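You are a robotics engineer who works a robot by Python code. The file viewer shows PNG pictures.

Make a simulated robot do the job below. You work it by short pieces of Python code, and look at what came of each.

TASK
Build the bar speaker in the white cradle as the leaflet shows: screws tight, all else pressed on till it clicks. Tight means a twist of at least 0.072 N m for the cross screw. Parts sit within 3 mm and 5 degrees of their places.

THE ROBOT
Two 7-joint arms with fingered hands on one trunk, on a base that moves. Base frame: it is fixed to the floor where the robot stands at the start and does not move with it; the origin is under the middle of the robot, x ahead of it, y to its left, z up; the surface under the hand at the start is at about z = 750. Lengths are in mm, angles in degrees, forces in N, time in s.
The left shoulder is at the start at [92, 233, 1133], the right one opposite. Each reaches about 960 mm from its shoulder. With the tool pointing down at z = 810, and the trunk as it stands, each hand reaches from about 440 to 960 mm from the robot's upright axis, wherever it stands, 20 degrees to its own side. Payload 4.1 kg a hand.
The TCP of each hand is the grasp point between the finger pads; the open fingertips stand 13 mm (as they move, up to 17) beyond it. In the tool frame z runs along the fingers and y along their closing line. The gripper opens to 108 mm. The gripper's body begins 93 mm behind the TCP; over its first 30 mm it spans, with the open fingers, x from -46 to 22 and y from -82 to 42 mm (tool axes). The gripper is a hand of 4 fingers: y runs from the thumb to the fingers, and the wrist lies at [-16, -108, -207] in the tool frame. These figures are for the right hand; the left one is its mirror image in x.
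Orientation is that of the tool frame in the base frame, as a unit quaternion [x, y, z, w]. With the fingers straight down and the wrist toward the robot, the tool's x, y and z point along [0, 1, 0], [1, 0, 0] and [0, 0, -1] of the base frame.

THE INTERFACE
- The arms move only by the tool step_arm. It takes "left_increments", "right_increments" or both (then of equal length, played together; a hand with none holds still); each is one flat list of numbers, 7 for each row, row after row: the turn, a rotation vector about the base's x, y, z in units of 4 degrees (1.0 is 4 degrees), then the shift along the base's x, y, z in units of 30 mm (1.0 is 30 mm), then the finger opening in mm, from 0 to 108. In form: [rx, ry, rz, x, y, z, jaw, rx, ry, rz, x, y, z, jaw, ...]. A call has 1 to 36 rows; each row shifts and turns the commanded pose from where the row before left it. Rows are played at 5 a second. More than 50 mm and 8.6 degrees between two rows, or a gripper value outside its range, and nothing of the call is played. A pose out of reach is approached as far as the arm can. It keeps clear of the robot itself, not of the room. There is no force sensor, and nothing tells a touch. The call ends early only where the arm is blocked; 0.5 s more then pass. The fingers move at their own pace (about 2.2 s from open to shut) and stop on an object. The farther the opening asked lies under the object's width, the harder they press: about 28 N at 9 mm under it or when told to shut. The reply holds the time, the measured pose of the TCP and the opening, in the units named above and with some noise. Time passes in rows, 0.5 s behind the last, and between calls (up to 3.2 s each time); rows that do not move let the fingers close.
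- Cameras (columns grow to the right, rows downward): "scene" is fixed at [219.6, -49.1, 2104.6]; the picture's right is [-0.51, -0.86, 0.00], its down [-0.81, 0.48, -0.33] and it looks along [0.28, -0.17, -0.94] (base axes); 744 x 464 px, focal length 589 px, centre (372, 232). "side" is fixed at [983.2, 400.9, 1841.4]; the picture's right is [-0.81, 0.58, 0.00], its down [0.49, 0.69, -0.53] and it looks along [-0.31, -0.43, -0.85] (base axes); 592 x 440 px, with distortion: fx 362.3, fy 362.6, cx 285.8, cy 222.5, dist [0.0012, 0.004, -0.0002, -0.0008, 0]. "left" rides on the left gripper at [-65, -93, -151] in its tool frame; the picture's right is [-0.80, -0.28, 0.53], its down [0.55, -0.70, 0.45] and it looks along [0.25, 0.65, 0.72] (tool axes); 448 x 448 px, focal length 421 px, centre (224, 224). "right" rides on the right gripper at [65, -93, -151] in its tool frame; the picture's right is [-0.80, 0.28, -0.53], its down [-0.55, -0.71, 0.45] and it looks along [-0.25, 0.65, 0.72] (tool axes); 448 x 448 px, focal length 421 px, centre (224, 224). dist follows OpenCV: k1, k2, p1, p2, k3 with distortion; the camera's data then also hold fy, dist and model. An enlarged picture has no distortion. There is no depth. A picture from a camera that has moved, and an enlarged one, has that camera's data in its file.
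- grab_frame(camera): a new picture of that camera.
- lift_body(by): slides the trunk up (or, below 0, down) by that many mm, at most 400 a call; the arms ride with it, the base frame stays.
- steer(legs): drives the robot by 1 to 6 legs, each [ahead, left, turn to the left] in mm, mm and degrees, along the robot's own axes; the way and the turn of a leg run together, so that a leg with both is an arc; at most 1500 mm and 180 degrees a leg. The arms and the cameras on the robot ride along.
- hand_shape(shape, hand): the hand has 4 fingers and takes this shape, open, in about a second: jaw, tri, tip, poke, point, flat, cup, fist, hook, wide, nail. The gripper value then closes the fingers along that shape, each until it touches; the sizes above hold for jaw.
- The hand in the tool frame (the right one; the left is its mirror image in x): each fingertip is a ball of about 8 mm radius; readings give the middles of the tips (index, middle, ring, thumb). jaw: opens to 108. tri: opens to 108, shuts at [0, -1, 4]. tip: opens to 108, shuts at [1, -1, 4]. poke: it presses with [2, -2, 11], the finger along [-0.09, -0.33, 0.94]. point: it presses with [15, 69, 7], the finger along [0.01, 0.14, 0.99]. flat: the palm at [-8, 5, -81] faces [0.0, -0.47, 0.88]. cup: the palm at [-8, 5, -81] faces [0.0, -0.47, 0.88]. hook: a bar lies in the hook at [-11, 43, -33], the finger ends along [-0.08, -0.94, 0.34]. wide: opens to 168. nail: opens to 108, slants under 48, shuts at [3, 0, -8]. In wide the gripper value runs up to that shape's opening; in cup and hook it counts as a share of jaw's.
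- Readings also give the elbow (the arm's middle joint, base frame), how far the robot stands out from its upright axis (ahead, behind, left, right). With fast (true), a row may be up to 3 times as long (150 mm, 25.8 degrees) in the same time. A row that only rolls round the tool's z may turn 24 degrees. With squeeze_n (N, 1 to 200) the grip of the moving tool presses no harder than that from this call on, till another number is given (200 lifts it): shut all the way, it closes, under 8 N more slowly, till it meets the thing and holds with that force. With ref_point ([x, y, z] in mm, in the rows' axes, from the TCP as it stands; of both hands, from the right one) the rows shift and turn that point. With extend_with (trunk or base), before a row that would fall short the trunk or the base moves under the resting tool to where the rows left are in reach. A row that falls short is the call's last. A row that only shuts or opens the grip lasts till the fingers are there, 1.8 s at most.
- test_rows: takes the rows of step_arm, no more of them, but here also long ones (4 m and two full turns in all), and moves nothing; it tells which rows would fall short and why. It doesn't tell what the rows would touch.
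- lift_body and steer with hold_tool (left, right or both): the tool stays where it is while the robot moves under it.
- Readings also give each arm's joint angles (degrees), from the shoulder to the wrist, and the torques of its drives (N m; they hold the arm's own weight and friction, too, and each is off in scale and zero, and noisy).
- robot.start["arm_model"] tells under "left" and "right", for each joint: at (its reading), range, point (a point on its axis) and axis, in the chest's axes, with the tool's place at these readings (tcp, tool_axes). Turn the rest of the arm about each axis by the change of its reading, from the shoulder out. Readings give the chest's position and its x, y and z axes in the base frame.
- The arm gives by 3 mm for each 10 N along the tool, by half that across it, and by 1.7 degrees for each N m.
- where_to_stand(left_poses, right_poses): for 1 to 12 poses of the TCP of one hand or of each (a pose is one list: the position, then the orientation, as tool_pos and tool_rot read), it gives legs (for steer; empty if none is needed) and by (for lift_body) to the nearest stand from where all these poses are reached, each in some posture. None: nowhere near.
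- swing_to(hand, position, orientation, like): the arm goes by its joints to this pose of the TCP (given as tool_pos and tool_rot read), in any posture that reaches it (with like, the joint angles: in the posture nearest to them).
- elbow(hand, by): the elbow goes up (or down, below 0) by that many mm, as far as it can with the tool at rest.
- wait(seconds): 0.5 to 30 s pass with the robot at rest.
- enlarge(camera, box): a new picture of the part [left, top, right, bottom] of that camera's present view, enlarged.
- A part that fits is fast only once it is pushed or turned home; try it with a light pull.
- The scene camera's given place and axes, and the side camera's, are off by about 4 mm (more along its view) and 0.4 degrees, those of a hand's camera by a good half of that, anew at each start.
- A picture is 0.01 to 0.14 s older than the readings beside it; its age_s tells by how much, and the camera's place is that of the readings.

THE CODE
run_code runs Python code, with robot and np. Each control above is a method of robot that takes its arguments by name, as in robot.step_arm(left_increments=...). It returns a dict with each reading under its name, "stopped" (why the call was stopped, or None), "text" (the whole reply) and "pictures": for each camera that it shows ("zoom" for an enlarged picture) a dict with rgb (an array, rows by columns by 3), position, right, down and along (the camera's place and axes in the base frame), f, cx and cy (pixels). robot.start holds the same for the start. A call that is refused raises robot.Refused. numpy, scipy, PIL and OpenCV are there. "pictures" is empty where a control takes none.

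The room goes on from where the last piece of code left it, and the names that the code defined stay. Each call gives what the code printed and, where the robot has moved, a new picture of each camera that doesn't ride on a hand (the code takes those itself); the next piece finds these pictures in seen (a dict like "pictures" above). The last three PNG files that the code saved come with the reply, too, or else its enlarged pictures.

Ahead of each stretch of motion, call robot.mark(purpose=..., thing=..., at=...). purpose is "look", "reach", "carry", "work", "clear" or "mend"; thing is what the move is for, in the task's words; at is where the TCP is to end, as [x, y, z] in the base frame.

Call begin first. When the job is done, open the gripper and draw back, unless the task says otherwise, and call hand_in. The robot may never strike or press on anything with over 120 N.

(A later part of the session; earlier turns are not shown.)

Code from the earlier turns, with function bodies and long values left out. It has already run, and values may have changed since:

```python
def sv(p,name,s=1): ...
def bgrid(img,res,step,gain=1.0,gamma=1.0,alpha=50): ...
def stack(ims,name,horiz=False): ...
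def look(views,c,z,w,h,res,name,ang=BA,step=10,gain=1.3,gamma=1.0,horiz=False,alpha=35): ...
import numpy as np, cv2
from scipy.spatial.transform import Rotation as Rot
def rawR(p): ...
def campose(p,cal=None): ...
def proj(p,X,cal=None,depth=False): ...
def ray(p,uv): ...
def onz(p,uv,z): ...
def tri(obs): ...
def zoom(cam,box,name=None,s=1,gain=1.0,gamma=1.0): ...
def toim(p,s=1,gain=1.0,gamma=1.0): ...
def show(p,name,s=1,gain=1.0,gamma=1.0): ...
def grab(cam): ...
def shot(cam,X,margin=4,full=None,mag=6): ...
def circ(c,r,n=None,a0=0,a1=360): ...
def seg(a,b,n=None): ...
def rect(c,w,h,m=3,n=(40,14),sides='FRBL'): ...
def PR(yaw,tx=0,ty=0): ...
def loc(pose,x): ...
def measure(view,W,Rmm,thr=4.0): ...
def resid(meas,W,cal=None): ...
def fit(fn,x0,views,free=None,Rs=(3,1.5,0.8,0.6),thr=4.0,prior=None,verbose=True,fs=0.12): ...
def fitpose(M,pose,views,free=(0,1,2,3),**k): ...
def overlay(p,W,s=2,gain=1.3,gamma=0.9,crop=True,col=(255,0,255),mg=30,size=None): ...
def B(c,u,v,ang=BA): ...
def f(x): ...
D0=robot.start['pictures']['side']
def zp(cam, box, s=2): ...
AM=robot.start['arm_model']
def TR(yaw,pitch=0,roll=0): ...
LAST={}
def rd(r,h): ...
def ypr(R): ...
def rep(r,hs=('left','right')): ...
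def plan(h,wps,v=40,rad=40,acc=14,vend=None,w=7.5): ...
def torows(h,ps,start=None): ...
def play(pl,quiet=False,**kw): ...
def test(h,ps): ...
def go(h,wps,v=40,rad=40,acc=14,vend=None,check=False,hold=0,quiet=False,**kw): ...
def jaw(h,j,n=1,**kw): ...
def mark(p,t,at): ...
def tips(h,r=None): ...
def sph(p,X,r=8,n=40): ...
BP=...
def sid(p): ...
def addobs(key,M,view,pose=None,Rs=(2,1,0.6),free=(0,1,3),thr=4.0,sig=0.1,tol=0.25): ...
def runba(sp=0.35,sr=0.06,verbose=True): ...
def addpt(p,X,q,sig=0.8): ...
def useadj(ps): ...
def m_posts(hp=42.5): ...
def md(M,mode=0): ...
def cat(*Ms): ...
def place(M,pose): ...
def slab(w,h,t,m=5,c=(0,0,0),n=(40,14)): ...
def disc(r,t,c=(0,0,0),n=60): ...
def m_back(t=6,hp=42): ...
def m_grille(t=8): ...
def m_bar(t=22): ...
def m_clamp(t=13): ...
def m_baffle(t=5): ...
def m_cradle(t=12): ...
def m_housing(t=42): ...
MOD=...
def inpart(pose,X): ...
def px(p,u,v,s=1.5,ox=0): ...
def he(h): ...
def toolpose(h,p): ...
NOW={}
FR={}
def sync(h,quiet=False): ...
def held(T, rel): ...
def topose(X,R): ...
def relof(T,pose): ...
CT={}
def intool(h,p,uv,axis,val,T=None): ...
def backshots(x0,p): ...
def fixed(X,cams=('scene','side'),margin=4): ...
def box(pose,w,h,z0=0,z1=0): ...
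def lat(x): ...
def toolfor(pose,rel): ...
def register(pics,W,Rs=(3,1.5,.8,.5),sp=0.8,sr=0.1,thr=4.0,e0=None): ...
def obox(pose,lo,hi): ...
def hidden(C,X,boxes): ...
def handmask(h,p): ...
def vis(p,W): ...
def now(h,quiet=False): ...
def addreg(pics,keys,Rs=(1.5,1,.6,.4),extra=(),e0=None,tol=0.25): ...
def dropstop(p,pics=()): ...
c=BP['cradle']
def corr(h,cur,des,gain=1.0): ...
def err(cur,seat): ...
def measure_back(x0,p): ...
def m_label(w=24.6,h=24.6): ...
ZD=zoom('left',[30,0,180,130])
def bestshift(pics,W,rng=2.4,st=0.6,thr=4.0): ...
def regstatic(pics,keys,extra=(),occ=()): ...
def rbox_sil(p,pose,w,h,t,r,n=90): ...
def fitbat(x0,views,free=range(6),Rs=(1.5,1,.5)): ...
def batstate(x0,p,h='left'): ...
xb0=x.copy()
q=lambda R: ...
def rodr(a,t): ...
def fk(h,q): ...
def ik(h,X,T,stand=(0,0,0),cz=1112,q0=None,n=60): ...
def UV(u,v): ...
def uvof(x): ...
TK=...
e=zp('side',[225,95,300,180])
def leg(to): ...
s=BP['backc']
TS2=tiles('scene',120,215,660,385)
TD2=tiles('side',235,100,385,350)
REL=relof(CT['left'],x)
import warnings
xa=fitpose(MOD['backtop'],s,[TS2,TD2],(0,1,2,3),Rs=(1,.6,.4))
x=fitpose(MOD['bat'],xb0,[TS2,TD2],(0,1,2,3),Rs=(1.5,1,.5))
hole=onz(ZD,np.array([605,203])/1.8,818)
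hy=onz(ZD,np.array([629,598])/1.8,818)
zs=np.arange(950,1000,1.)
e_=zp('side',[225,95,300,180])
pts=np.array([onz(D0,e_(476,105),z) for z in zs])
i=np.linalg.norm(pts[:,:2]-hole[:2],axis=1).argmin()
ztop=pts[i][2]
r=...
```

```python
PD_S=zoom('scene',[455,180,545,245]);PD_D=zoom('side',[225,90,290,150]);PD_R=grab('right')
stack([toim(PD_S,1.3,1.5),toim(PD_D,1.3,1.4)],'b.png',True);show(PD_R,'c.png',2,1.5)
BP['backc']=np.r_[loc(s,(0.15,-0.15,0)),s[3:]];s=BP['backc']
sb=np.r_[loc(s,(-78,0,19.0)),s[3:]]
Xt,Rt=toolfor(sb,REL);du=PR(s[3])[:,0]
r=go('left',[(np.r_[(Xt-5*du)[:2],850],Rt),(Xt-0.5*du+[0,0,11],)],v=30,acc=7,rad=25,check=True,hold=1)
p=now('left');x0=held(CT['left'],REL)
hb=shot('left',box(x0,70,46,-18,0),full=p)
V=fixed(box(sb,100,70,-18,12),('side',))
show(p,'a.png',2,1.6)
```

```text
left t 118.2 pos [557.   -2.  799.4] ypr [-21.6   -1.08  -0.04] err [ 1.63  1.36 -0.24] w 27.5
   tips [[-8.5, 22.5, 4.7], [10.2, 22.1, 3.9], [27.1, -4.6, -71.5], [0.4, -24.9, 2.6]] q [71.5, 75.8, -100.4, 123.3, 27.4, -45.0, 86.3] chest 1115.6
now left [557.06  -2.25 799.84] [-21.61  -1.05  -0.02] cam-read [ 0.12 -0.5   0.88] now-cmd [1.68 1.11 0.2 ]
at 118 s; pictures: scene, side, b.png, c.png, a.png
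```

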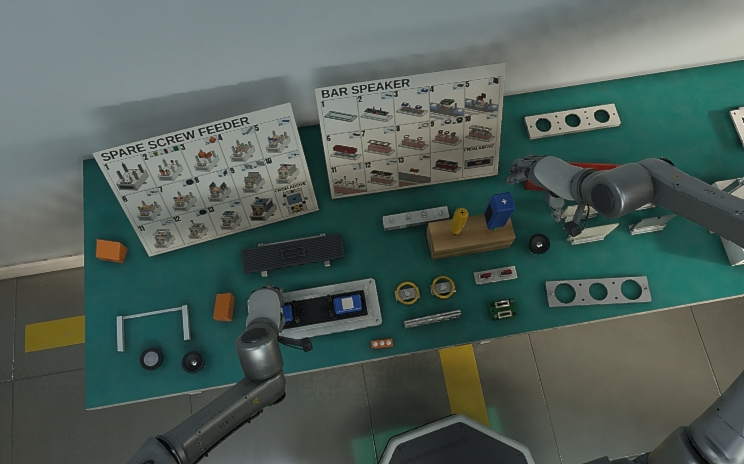

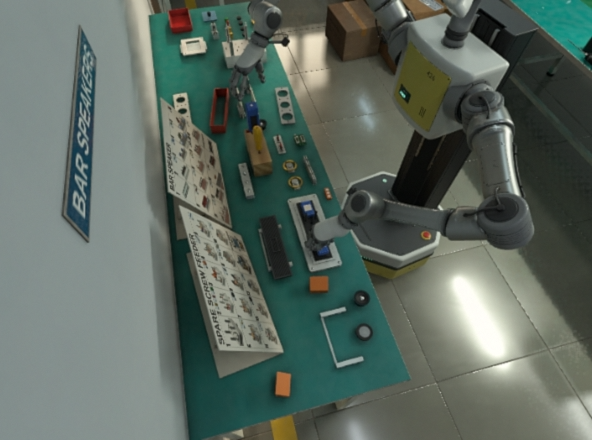

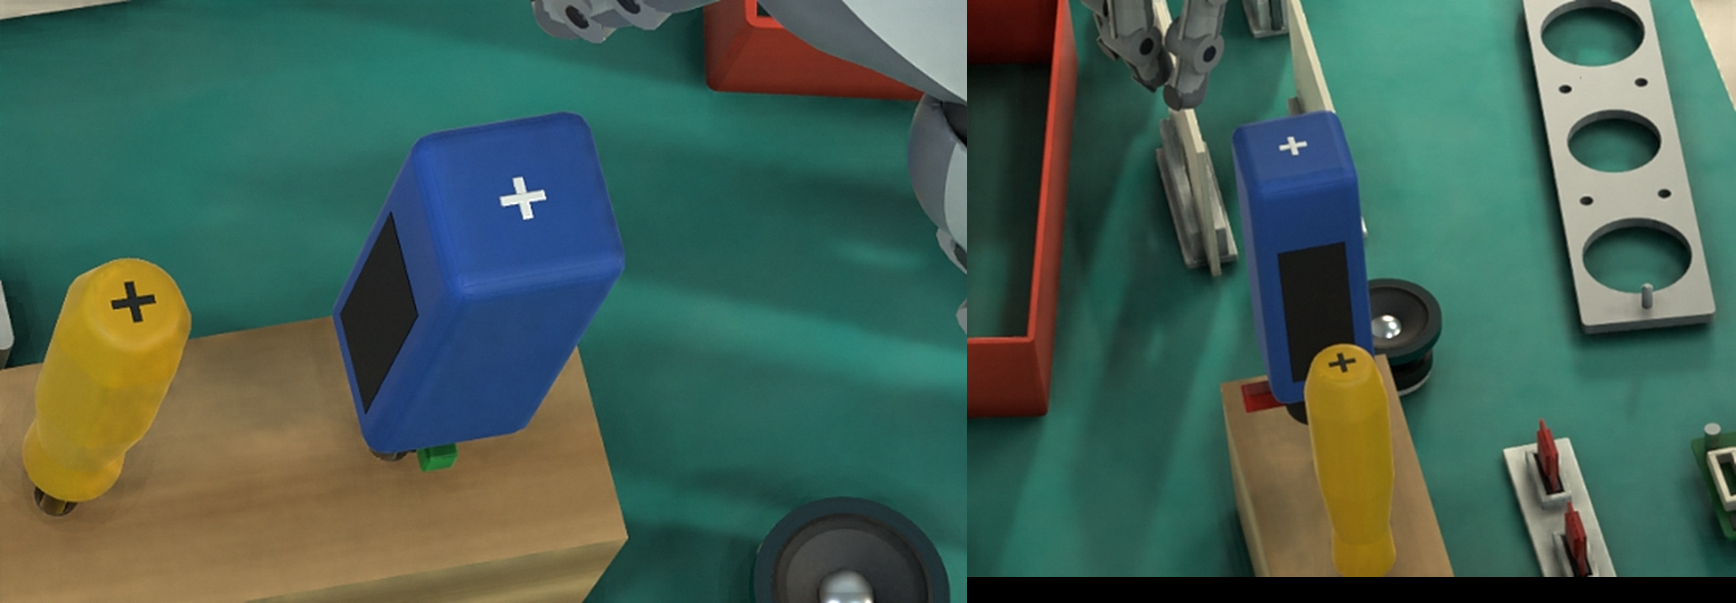

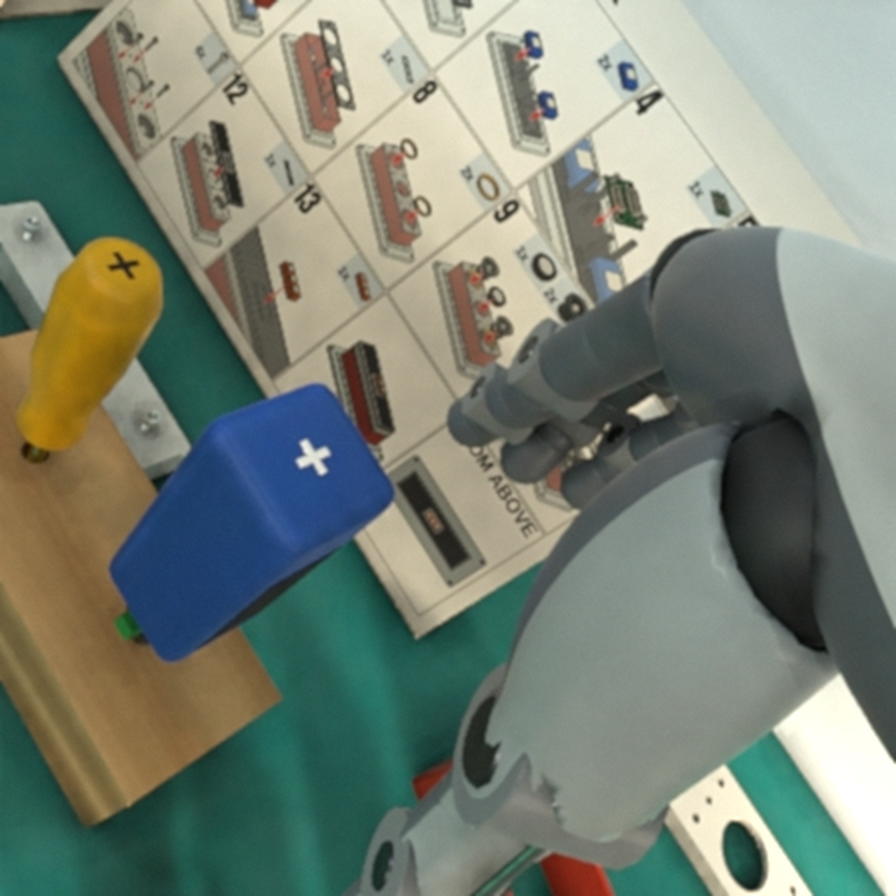

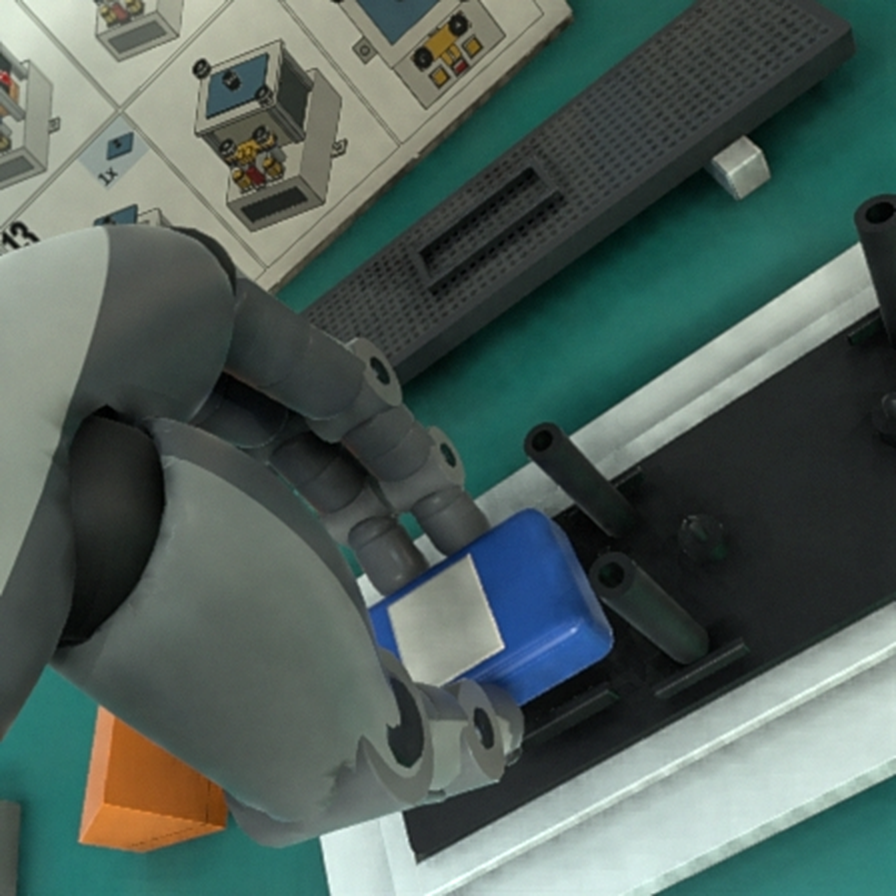

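```python
MOD['posts']=cat(*[circ((a,b_,42),r_,18) for a in(-39,39) for b_ in(-18,18) for r_ in(2.45,)],md(rect((0,0,0),240,60,5),-1))
Hc=[shot('left',loc(s,[(-45,25,42),(-45,-25,42),(-20,40,0),(-20,-40,0)]),full=p),shot('left',loc(c,[(-128,-38,0),(-30,-55,-16),(-30,-38,0)]),full=p),shot('left',loc(s,[(45,25,42),(0,40,0),(30,10,0)]),full=p)]
occ=[obox(x0,(-31,-19,-19),(31,19,1)),obox(s,(-119,-29,-8),(119,29,-0.5))]
e=regstatic(Hc,[('cradle','rim'),('backc','posts')],extra=[hb,p],occ=occ)
x=fitpose(MOD['bat'],x0,[hb,V[0]],(0,1,2,3),Rs=(2,1,.5));print(err(x,sb))
xh=fitpose(MOD['bat'],x0+np.r_[e[3:],0,0,0],[hb],(0,1,3),Rs=(1.5,1,.5));print(err(xh,sb))
stack([overlay(q,cat(place(MOD['rim'],c),place(MOD['posts'],s),place(MOD['bat'],x)),1.2,1.6,crop=False) for q in (Hc[0],hb,V[0][0])],'a.png',True)
```

```text
reg [ 0.02 -0.02 -0.05 -0.16  0.19 -1.15] 112 / 113
[555.3   -0.74 800.81 -21.89   0.08  -0.08] inliers [(34, 56, 0.02), (4, 56, 0.47)]
[-2.02 -0.08 11.48 -0.57  0.08 -0.08]
[555.95  -0.53 799.83 -21.53   0.08  -0.08] inliers [(35, 56, 0.04)]
[-2.45  0.45 10.49 -0.22  0.08 -0.08]
at 118 s; pictures: a.png
```

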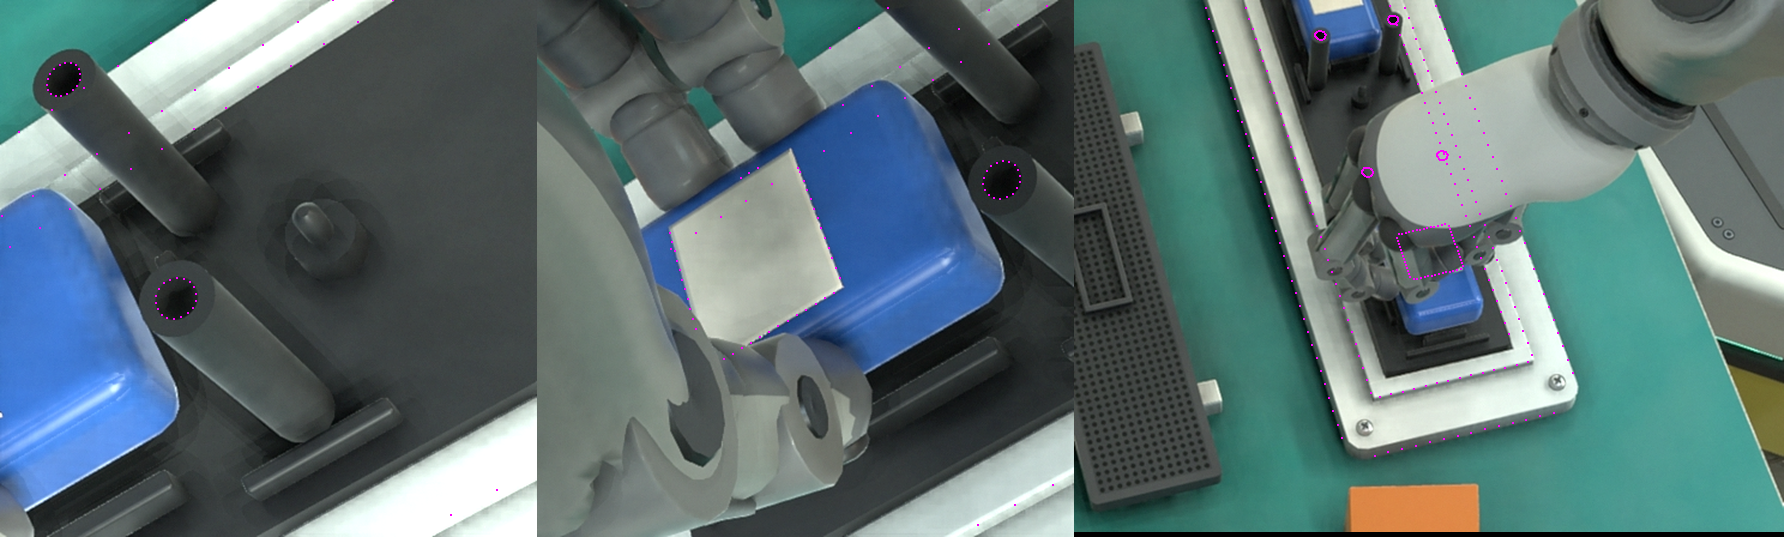

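```python
cur=np.r_[loc(sb,(-2.2,0.2,11.0)),sb[3]-0.4,0,0]
X,R=corr('left',cur,sb);zf=NOW['left'][0][2]-11.0;print('TCP z when home',zf)
r=go('left',[(X+[0,0,8],R),(X+[0,0,1],R)],v=3,acc=3,rad=1);p=now('left')
mark('work','battery',X)
r=go('left',[(X+[0,0,-7],R)],v=3,acc=3,hold=1);p=now('left')
def batstate2(x0,p):
    hb=shot('left',box(sb,70,46,-18,0),full=p)
    Hc=[shot('left',loc(s,[(-45,25,42),(-45,-25,42),(-20,40,0),(-20,-40,0)]),full=p),shot('left',loc(c,[(-128,-38,0),(-30,-55,-16),(-30,-38,0)]),full=p)]
    V=fixed(box(sb,100,70,-18,12),('side',))
    e=regstatic(Hc,[('cradle','rim'),('backc','posts')],extra=[hb,p],occ=[obox(x0,(-31,-19,-19),(31,19,1)),obox(s,(-119,-29,-8),(119,29,-0.5))])
    x=fitpose(MOD['bat'],x0,[hb],(0,2,3),Rs=(2.5,1.5,1,.5));print('battery',err(x,sb))
    stack([overlay(q,cat(rbox_sil(q,x,60,36,18.3,4),place(MOD['bat'],x)),gain=1.8,size=720) for q in (hb,V[0][0])],'a.png',True);return x
x=batstate2(sb,p)
```

```text
TCP z when home 788.8410732939525
left t 119.5 pos [555.4  -4.6 793. ] ypr [-21.19  -0.99   0.02] err [1.   0.73 3.36] w 27.7
   tips [[-8.5, 22.5, 4.7], [10.2, 22.1, 3.9], [27.1, -4.6, -71.5], [2.1, -24.3, 3.1]] q [70.5, 74.9, -100.0, 122.8, 26.4, -45.6, 87.3] chest 1115.6
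now left [555.73  -5.08 792.9 ] [-21.23  -1.02   0.01] cam-read [ 0.66 -0.96 -0.2 ] now-cmd [1.33 0.25 3.26]
left t 120.8 pos [556.3  -5.2 787. ] ypr [-21.19  -1.4    0.01] err [1.9  0.13 5.36] w 28.7
   tips [[-10.6, 21.6, 4.1], [9.1, 21.1, 4.1], [27.1, -4.6, -71.5], [1.3, -24.8, 2.8]] q [69.6, 74.4, -99.7, 122.3, 25.3, -45.6, 87.7] chest 1115.6
now left [555.79  -5.41 787.58] [-21.2   -1.38   0.02] cam-read [-1.02 -0.42  1.16] now-cmd [ 1.39 -0.08  5.94]
reg [-0.04 -0.13 -0.04  1.55  0.59 -0.72] 75 / 75
[555.84  -2.65 787.76 -21.18   0.     0.  ] inliers [(34, 56, 0.08)]
battery [-0.44  1.12 -1.57  0.13  0.    0.  ]
at 121 s; pictures: scene, side, a.png
```

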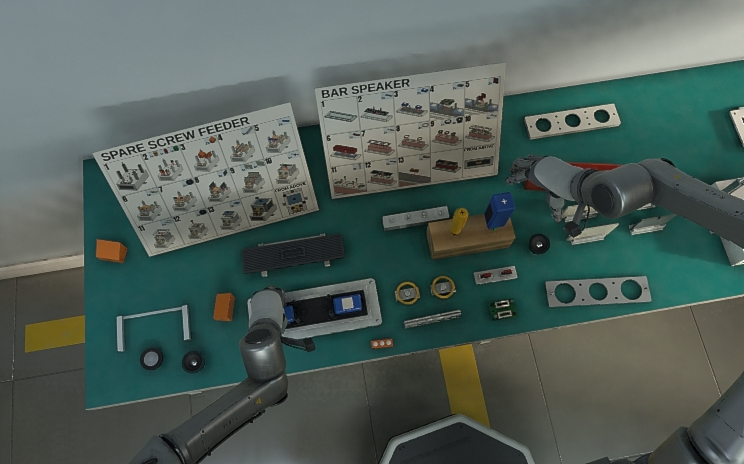

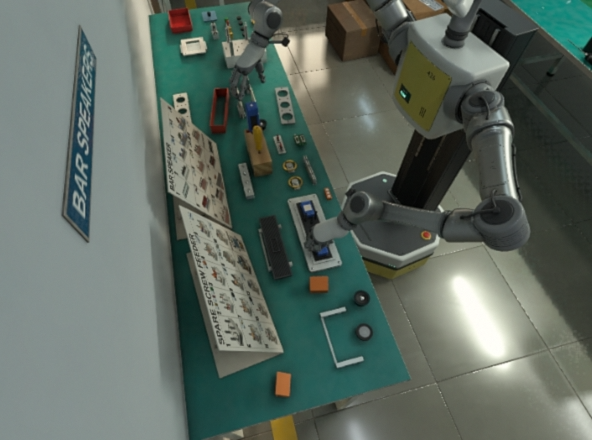

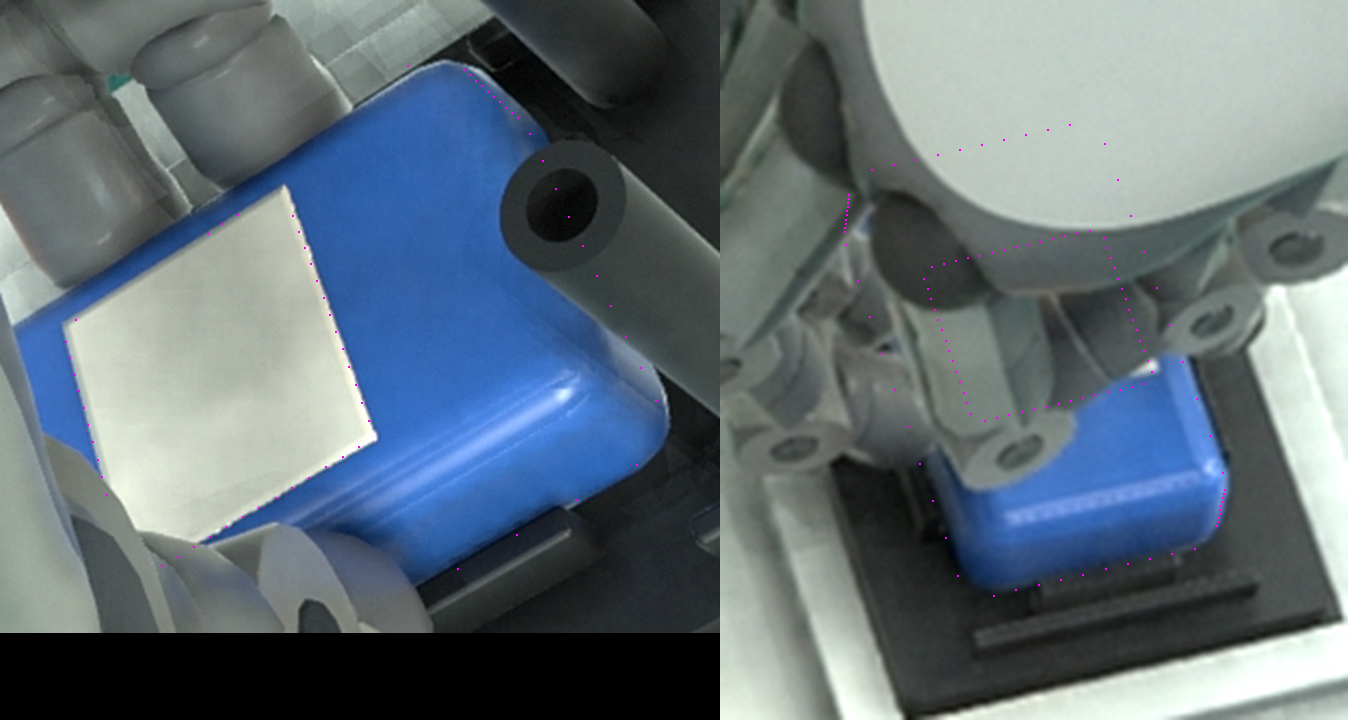

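```python
r=go('left',[(X+[0,0,-9],R)],v=3,acc=3,quiet=True)
r=go('left',[(X+[0,0,1.3],R)],v=4,acc=3,hold=1);p=now('left')
hb2=shot('left',box(sb,70,46,-18,0),full=p);V=fixed(box(sb,100,70,-18,12),('side',))
stack([toim(hb2,1.5,1.8),toim(V[0][0],1.5,1.8)],'a.png',True)
```

```text
left t 123.0 pos [555.9  -4.  790.7] ypr [-21.03  -1.15   0.05] err [1.5  1.33 0.76] w 28.5
   tips [[-10.2, 21.9, 3.6], [9.8, 20.9, 4.0], [27.1, -4.6, -71.5], [1.3, -24.8, 2.8]] q [69.9, 74.7, -99.6, 122.8, 26.0, -45.9, 87.3] chest 1115.6
now left [556.1   -4.57 790.3 ] [-21.16  -1.11   0.03] cam-read [ 0.4  -1.14 -0.8 ] now-cmd [1.7  0.75 0.36]
at 123 s; pictures: scene, side, a.png
```

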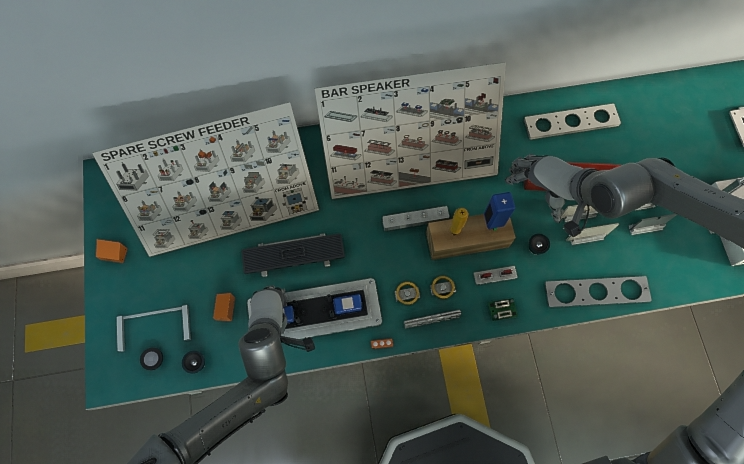

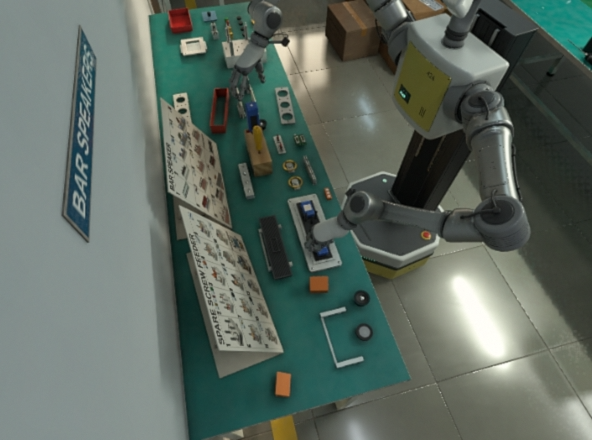

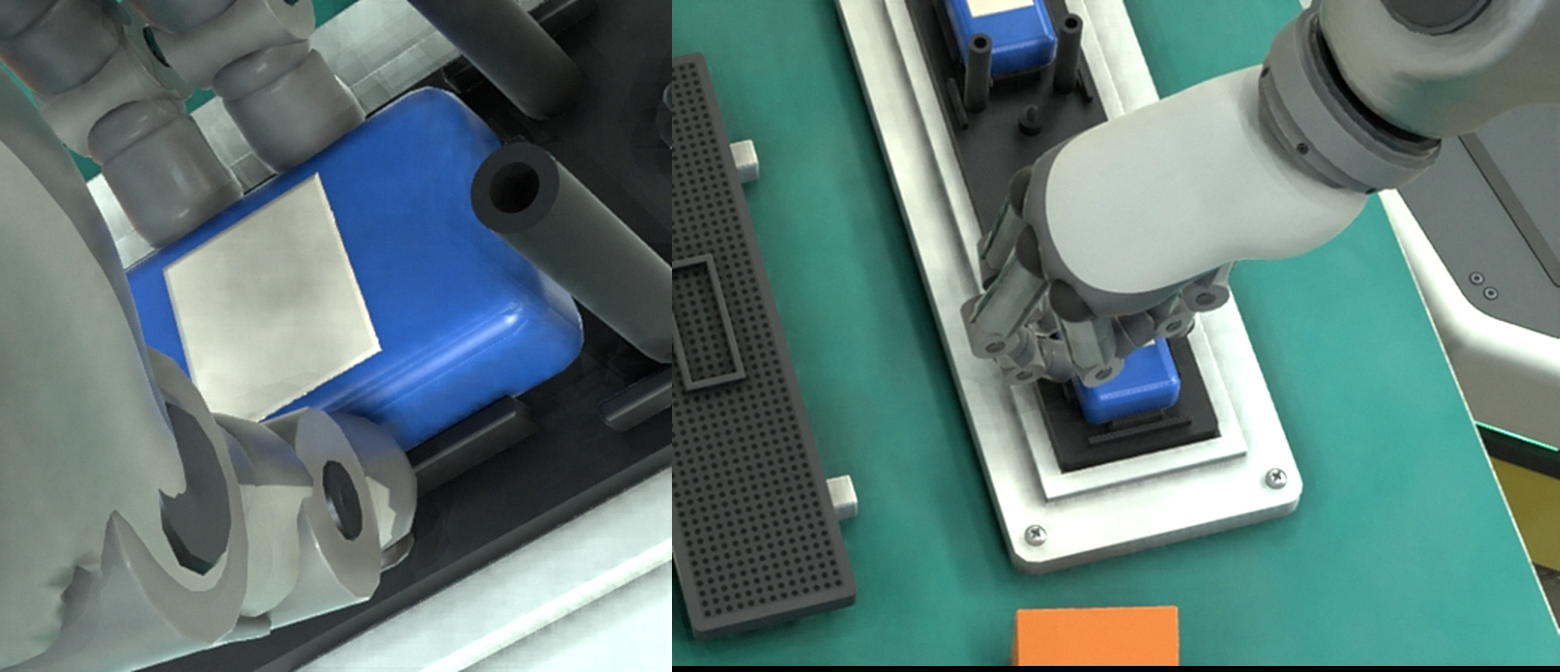

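```python
r=go('left',[(X+[0,0,-2.5],R)],v=2,acc=3,quiet=True)
mark('clear','battery',(560,211,880))
play({'left':[(X+[0,0,-2],R,48)]*2},quiet=True)
r=go('left',[(np.r_[X[:2],860],None,52),((560,211,885),TR(-90),68)],v=35,acc=10,rad=35,check=True)
pL=now('left');show(pL,'a.png',1.5,1.5)
def m_pcb(hs=6,wo=30.4,ho=12.4,wi=25.2,hi=7.2):
    return cat(slab(60,44,2,3,n=(16,12)),circ((-24,0,0),2.4,14),circ((24,0,0),2.4,14),*[md(rect((0,v,hs),wo,ho,1.5,(10,5)),-1) for v in(-12,12)],*[md(rect((0,v,hs),wi,hi,1.2,(10,4)),1) for v in(-12,12)])
x,_=fit(lambda x,k:place(m_pcb(*x[6:]),x),[*B((313,-450),2.3,-6.8,-21.3),764,-21.3,0,0,6,30.4,12.4,25.2,7.2],[TS2,TD2],[0,1,2,3,6,7,8,9,10],Rs=(1.5,1,.6,.4));pcb=x
sync('right')
ps=plan('right',[((330,-520,990),TR(-10)),((306,-450,880),TR(-21.3)),((306,-450,770),)],v=45);print(test('right',ps))
ps=plan('right',[((330,-520,990),TR(-10)),((306,-450,880),TR(-21.3)),((306,-450,770),),((306,-450,850),),((527,-75,850),),((527,-75,780),)],v=90);print(test('right',ps))
```

```text
left t 129.0 pos [560.6 211.2 884.6] ypr [-90.23  -0.34  -0.11] err [ 0.6  0.2 -0.4] w 65.6
   tips [[-10.2, 40.5, 4.2], [10.5, 40.9, 4.7], [27.0, -7.1, -59.4], [3.5, -41.4, 2.6]] q [83.1, 89.3, -95.2, 87.9, 144.0, -63.0, -81.2] chest 1112.5
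now left [560.98 210.94 885.01] [-90.16  -0.3   -0.09] cam-read [ 0.77 -0.52  0.82] now-cmd [ 0.98 -0.06  0.01]
[ 305.69 -449.54  764.27  -21.31    0.      0.      6.17   30.91   12.23   24.87    7.24] inliers [(121, 256, 0.05), (104, 256, 0.07)]
now right [ 444.37 -562.87 1002.21] [ 8.62  0.08 -0.2 ] cam-read [-0.27 -0.34  0.21] now-cmd [-0.19  0.57 -0.3 ]
right hand would fall short: row 2, 3, 4, 5, 6, 7, 8, 10 (row 2: joint 2, 7 at its end (1 is at the shoulder); short by 13.0 mm and 2.0 degrees; another posture of the arm reaches the last pose; with extend_with the robot looks for a place from which the rows are in reach)
right fingertips at the last pose, as now bent (base frame): [[365.0, -465.0, 767.0], [359.0, -483.0, 767.0], [352.0, -499.0, 771.0], [245.0, -435.0, 768.0]]
right hand would fall short: row 2, 3, 4, 5, 6, 7, 8, 9, 10, 11, 12, 13, 14, 15, 16 (row 2: joint 2, 7 at its end (1 is at the shoulder); short by 17.0 mm and 3.0 degrees; another posture of the arm reaches the last pose; with extend_with the robot looks for a place from which the rows are in reach)
right fingertips at the last pose, as now bent (base frame): [[586.0, -90.0, 777.0], [580.0, -108.0, 777.0], [573.0, -125.0, 781.0], [466.0, -60.0, 778.0]]
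at 129 s; pictures: scene, side, a.png
```

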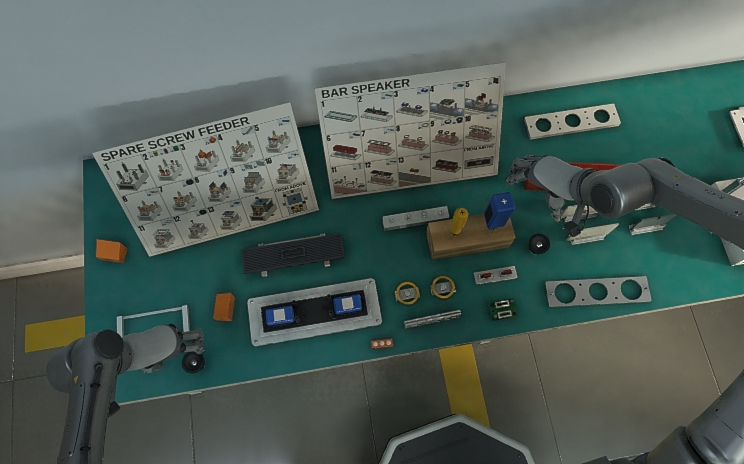

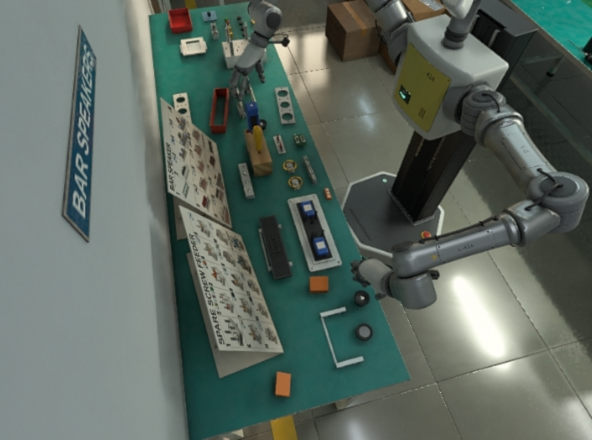

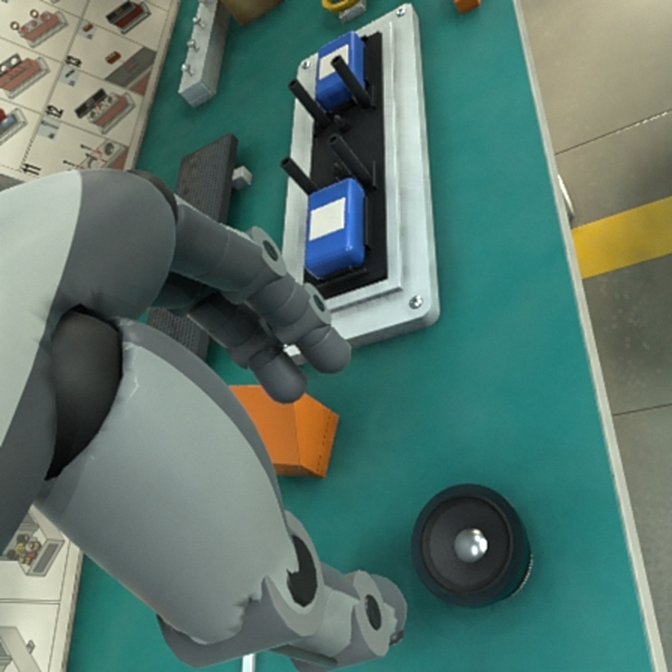

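```python
def stand(): return tuple(LAST['robot x, y, heading']),LAST['chest position'][2]
def fkw(h,q):
    st,cz=stand();Rz=rodr([0,0,1],np.radians(st[2]));x,t,pts,axs=fk(h,q);o=np.array([st[0],st[1],cz])
    return Rz@(x+[3.8,0,0])+o,Rz@t,(pts+[3.8,0,0])@Rz.T+o
q=np.array(LAST['right_joint angles']);print(q,fkw('right',q)[0],LAST['right_elbow'])
for sg in(1,-1):
    qq=q.copy();x0,t0,_,_=fk('right',qq);prev=None
    for i in range(120):
        x,t,pts,axs=fk('right',qq);J=np.vstack([np.cross(axs,x-pts).T,200*axs.T])*np.pi/180;n=np.linalg.svd(J)[2][-1]
        if prev is None:n*=sg*np.sign(n[0])
        elif n@prev<0:n=-n
        prev=n;qq=qq+3*n+np.linalg.pinv(J)@np.r_[x0-x,200*cv2.Rodrigues(t0@t.T)[0].ravel()]
        if i%12==0:print(sg,qq,fkw('right',qq)[2][3])
st,cz=stand()
qg=ik('right',(306,-450,900),TR(-21.3),st,cz)[0];print('goal',qg)
for t in np.linspace(0,1,9):
    x,R,_=fkw('right',q+(qg-q)*t);print(x,R[:,2])
```

```text
[-39.3 146.8  19.2 101.4 -30.9  18.2 163. ] [ 442.53 -560.17 1007.19] [45.5, -647.3, 1371.5]
1 [-38.81 147.28  18.15 101.8  -28.89  17.58 161.31] [  47.03 -641.35 1374.76]
1 [-34.86 151.99   9.4  107.08  -3.85  11.88 139.19] [  52.62 -616.39 1394.55]
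1 [-32.61 155.42   5.46 112.44  21.95   8.23 115.64] [  56.94 -596.92 1407.44]
1 [-31.09 158.36   4.62 116.81  48.33   6.    91.9 ] [  61.5  -578.97 1417.35]
1 [-29.78 163.01   4.13 119.33  75.39   6.89  69.  ] [  71.35 -550.82 1428.7 ]
1 [-29.97 180.73  -7.68 119.66  92.08  25.8   61.82] [ 117.52 -449.82 1438.14]
1 [-36.1  200.43 -22.9  119.16  99.58  49.58  65.41] [ 177.48 -345.76 1394.6 ]
1 [-47.88 216.65 -40.41 118.24 107.22  71.78  70.87] [ 229.17 -278.45 1307.68]
1 [-64.58 226.88 -60.76 117.02 116.26  90.73  77.83] [ 261.68 -256.1  1205.82]
1 [-83.76 230.35 -82.42 115.61 127.44 106.04  86.78] [ 274.13 -270.45 1109.83]
-1 [-39.79 146.32  20.25 101.   -32.91  18.82 164.69] [  45.92 -646.27 1370.35]
-1 [-49.16 139.91  37.72  97.2  -54.69  28.03 181.13] [  39.02 -679.13 1335.05]
-1 [-65.28 134.87  61.91  95.11 -70.01  38.23 189.49] [  34.94 -707.74 1290.89]
-1 [-84.88 133.2   88.28  94.29 -80.67  47.49 192.82] [  34.83 -726.13 1246.83]
-1 [-104.93  134.98  115.03   94.4   -89.82   56.93  193.82] [  38.39 -736.84 1198.96]
-1 [-122.87  141.29  141.39   95.23  -99.53   68.66  192.79] [  48.34 -737.88 1137.09]
-1 [-134.78  153.76  165.4    96.56 -111.55   84.24  188.32] [  71.75 -716.56 1055.99]
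-1 [-138.66  170.41  185.12   98.36 -126.65  101.17  178.92] [ 111.01 -661.31  978.27]
-1 [-136.92  187.03  201.63  101.04 -144.81  115.12  164.57] [ 156.57 -582.98  931.49]
-1 [-131.75  201.53  216.33  104.7  -165.39  123.74  146.5 ] [ 198.52 -499.72  920.48]
goal [  34.13   53.19  -38.95  144.     35.96 -115.     84.75]
[ 442.53 -560.17 1007.19] [ 0.01 -0.01 -1.  ]
[ 458.16 -616.76 1073.32] [ 0.35  0.05 -0.94]
[ 452.   -683.09 1116.96] [ 0.6   0.02 -0.8 ]
[ 431.35 -743.27 1119.64] [ 0.71 -0.07 -0.7 ]
[ 410.2  -774.73 1077.68] [ 0.7  -0.15 -0.69]
[ 397.95 -758.76 1007.04] [ 0.6  -0.14 -0.79]
[ 391.06 -692.24  935.35] [ 0.43 -0.04 -0.9 ]
[ 376.27 -592.9   886.55] [ 0.18  0.04 -0.98]
[ 344.38 -492.5   870.01] [-0.08 -0.   -1.  ]
at 129 s; pictures: none, as the robot has not moved
```

```python
def ikall(h,X,T,st,cz,n=30,seed=0):
    rng=np.random.default_rng(seed);rg=np.array(AM[h]['range']);o=[]
    for i in range(n):
        r=ik(h,X,T,st,cz,q0=rg.mean(1)+(rg[:,1]-rg[:,0])/2*rng.uniform(-.8,.8,7),n=80)
        if r[1]<1 and not any(np.abs(r[0]-a[0]).max()<12 for a in o):o.append(r)
    return sorted(o,key=lambda r:-r[2])
for X in[(306,-450,900),(306,-450,768),(527,-75,790)]:
    print(X)
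    for r_ in ikall('right',X,TR(-21.3),st,cz+80)[:5]:print('  ',r_[0],round(r_[2]),r_[3])
```

```text
(306, -450, 900)
   [  61.2    69.3   -67.93  139.18 -137.01   87.16  -85.39] 5 [ 111.45 -739.4  1180.49]
   [  10.88  -18.07   -5.47  139.91  -28.05 -111.63   -3.74] 3 [  45.72 -289.91  841.92]
(306, -450, 768)
   [ -6.1    9.53 -24.26 130.09 -13.61 -89.64  30.99] 14 [ -95.33 -440.21  812.96]
   [ -0.78  27.3  -36.09 131.67  -7.42 -90.7   51.74] 12 [ -84.42 -553.15  844.66]
   [  9.54  44.45 -51.91 133.4   -1.58 -89.3   73.95] 11 [ -43.05 -652.36  911.33]
   [ 38.92  61.1  -88.86 135.31   3.18 -83.23 107.11] 9 [  63.68 -726.51 1049.94]
   [  76.15   55.87 -109.52  129.44 -155.68   74.39  -58.61] 8 [ 200.94 -681.58 1192.08]
(527, -75, 790)
   [ 72.81   0.86 -91.47  79.21  36.02 -85.42 112.31] 24 [ 304.6  -364.53 1066.4 ]
   [  92.53   -2.34 -102.07   60.6  -118.32   67.28  -74.94] 21 [ 324.37 -312.66 1178.24]
   [ 58.65  -3.59 -75.47  75.34  18.13 -92.28  96.95] 19 [ 262.66 -351.79  989.67]
   [ 48.04 -10.42 -61.84  71.19   1.16 -93.36  83.12] 13 [ 218.72 -316.9   943.45]
   [  37.47  -19.91  -26.08   76.02  154.68   90.4  -132.66] 3 [ 174.4  -272.94  917.99]
at 129 s; pictures: none, as the robot has not moved
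```

```python
TK2=[('right',(306,-450,768),-21),('right',(306,-450,860),-21),('right',(385,-470,860),-21),('right',(486,-791,785),-34),('right',(486,-791,900),-34),('right',(228,-667,763),-28),('right',(228,-667,870),-28),('right',(450,-283,860),-21),('right',(527,-75,785),-21),('right',(527,-75,880),-21),('right',(620,-892,765),-21),('left',(615,292,770),-50),('left',(673,-100,775),-21),('left',(382,-171,770),-26),('left',(382,-171,860),-26),('left',(527,-75,870),-21)]
for u,v,hd,cz in[(170,-35,-12,1192),(170,-110,-12,1112),(170,-110,-12,1160),(170,-90,-12,1180),(140,-100,-15,1160),(120,-110,-12,1160)]:
    st_=(*UV(u,v),hd);o=[ik(h,X,TR(y),st_,cz) for h,X,y in TK2]
    print(u,v,hd,cz,[('X%d'%a[1] if a[1]>2 else (round(a[2]),round(a[0][3]))) for a in o])
```

```text
170 -35 -12 1192 [(10, 134), (7, 137), (9, 135), (60, 84), (50, 94), (16, 128), (5, 139), (20, 121), (22, 76), (25, 88), 'X57', (56, 75), (57, 87), (16, 128), (7, 137), (19, 125)]
170 -110 -12 1112 [(9, 135), (4, 140), (16, 128), (64, 71), (55, 77), (16, 128), (8, 136), (28, 115), (26, 72), (30, 79), 'X110', (59, 66), (61, 75), (17, 127), (10, 134), (28, 116)]
170 -110 -12 1160 [(15, 129), (7, 137), (19, 125), (65, 67), (59, 76), (21, 123), (11, 133), (27, 112), (23, 67), (29, 77), 'X126', (59, 61), (60, 71), (22, 122), (13, 131), (30, 114)]
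170 -90 -12 1180 [(15, 129), (7, 137), (17, 127), (68, 71), (60, 80), (21, 123), (10, 134), (25, 114), (22, 68), (28, 79), 'X111', (60, 64), (61, 74), (22, 122), (12, 132), (28, 116)]
140 -100 -15 1160 [(15, 129), (7, 137), (19, 125), (62, 64), (60, 73), (23, 121), (13, 131), (28, 114), (24, 72), (30, 82), 'X135', (58, 74), (62, 78), (20, 124), (11, 133), (25, 119)]
120 -110 -12 1160 [(14, 130), (6, 138), (18, 126), (60, 62), (62, 71), (25, 119), (16, 128), (27, 117), (30, 78), (28, 88), 'X144', (62, 75), (56, 72), (25, 119), (16, 128), (30, 114)]
at 129 s; pictures: none, as the robot has not moved
```

```python
HP=np.array([(x,y,z) for x in(-51,25) for y in(-70,78) for z in(12,-70,-140)]+[(65,-93,-151),(-16,-108,-207)])
def clear(Xs,Rs,h='right'):
    m=1e9;zl=1e9
    for x,R in zip(Xs,Rs):
        Q=(HP*([1,1,1] if h=='right' else [-1,1,1]))@R.T+x;zl=min(zl,Q[:,2].min())
        for cx,cy,zt,rr in[(473,-528,969,28),(507,-446,945,17)]:
            m=min(m,np.min(np.hypot(np.maximum(np.hypot(Q[:,0]-cx,Q[:,1]-cy)-rr,0),np.maximum(Q[:,2]-zt,0))))
    return round(m),round(zl)
LAST_cz=LAST['chest position'][2];LAST['chest position'][2]+=80
for X,yw in[((300,-650,940),-21),((290,-600,920),-21),((280,-560,900),-21),((306,-470,870),-21),((260,-620,950),-30)]:
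    for r_ in ikall('right',X,TR(yw),st,cz+80,n=24):
        if -40<r_[0][4]<130 and r_[2]>2:
            o=[fkw('right',q+(r_[0]-q)*t) for t in np.linspace(0,1,25)];Xs=np.array([a[0] for a in o]);d=Xs-Xs[0];u_=d[-1]/np.linalg.norm(d[-1])
            print(X,r_[0].round(),round(r_[2]),'elbow',r_[3].round(),'clear',clear(Xs,[a[1] for a in o]),'dev',np.linalg.norm(d-np.outer(d@u_,u_),axis=1).max().round())
LAST['chest position'][2]=LAST_cz
```

```text
(300, -650, 940) [-55. 138.   3. 126.  -5. -29. 143.] 9 elbow [  29. -703. 1431.] clear (19, 880) dev 26.0
(300, -650, 940) [ 55.  99. -93. 136.  20. -47.  96.] 8 elbow [ -65. -772. 1313.] clear (108, 880) dev 186.0
(300, -650, 940) [ -2.  70. -14. 136.  34. -74.  60.] 8 elbow [-123. -748. 1104.] clear (108, 880) dev 191.0
(300, -650, 940) [ 13.  92. -43. 136.  29. -56.  82.] 8 elbow [ -97. -776. 1244.] clear (108, 880) dev 154.0
(290, -600, 920) [ 97. -13. 125. 130. -39. -82. -97.] 10 elbow [ 320. -292. 1236.] clear (99, 860) dev 884.0
(290, -600, 920) [  84.   92. -132.  139.    6.  -51.  115.] 5 elbow [  -5. -765. 1335.] clear (97, 860) dev 211.0
(290, -600, 920) [   2.   22.    3.  139.   14. -104.   21.] 5 elbow [ -54. -541.  887.] clear (99, 860) dev 292.0
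(290, -600, 920) [-62. 143.   9. 131.  -5. -39. 147.] 4 elbow [  64. -695. 1419.] clear (0, 860) dev 35.0
(280, -560, 900) [ 103.  -13.  137.  134.  -35.  -77. -106.] 10 elbow [ 318. -281. 1267.] clear (89, 835) dev 914.0
(280, -560, 900) [  11.  -14.   19.  138.  -11. -106.  -16.] 6 elbow [  41. -326.  879.] clear (89, 840) dev 372.0
(280, -560, 900) [  80.   85. -132.  142.    1.  -59.  122.] 2 elbow [  32. -762. 1315.] clear (78, 839) dev 208.0
(306, -470, 870) [  -0.   14.  -22.  137.   -8. -100.   32.] 7 elbow [ -62. -476.  866.] clear (56, 798) dev 279.0
(306, -470, 870) [  81.   65. -133.  141.    5.  -73.  134.] 3 elbow [ 156. -715. 1278.] clear (7, 806) dev 206.0
(260, -620, 950) [-51. 138.  -0. 138.   3. -43. 144.] 6 elbow [  20. -701. 1441.] clear (11, 890) dev 34.0
at 129 s; pictures: none, as the robot has not moved
```

```python
def quat(R): return [float(a) for a in Rot.from_matrix(R).as_quat()]
mark('reach','circuit board',(306,-450,768))
r=rep(robot.lift_body(by=80),())
r=rep(robot.swing_to(hand='right',position=[300.,-650.,940.],orientation=quat(TR(-21.3)),like=[5.,80.,-28.,136.,32.,-65.,70.]),('right',))
r=rep(robot.hand_shape(shape='tri',hand='right'),());sync('right');sync('left')
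ps=plan('right',[((300,-520,860),),((306,-450,850),),((306,-450,768),)],v=45);print(test('right',ps))
ps=plan('right',[((300,-520,860),),((306,-450,850),),((306,-450,768),),((306,-450,850),),((527,-75,850),),((527,-75,780),)],v=70);print(test('right',ps))
show(FR['right'][1],'a.png',2,1.3)
```

```text
right t 133.8 pos [ 299.7 -650.7  939.3] ypr [-21.35   0.13  -0.19] err [-144.67  -87.83  -62.91] w 107.8
   tips [[9.2, 61.7, 4.3], [-10.7, 62.9, 3.9], [-28.4, 62.2, -0.1], [-7.1, -61.2, 2.2]] q [3.2, 88.2, -20.0, 140.0, 40.0, -65.9, 72.6] chest 1192.5
now right [ 299.42 -650.9   939.86] [-21.38   0.12  -0.16] cam-read [-0.97  0.4   0.52] now-cmd [-144.95  -88.03  -62.34]
now left [562.44 210.85 965.64] [-90.04  -0.17  -0.21] cam-read [ 0.48  0.3  -0.12] now-cmd [ 2.44 -0.15 80.64]
every row is in reach
right fingertips at the last pose, as now bent (base frame): [[367.0, -462.0, 764.0], [361.0, -481.0, 764.0], [289.0, -471.0, 825.0], [247.0, -434.0, 766.0]]
every row is in reach
right fingertips at the last pose, as now bent (base frame): [[588.0, -87.0, 776.0], [582.0, -106.0, 776.0], [511.0, -97.0, 837.0], [468.0, -59.0, 778.0]]
at 135 s; pictures: scene, side, a.png
```

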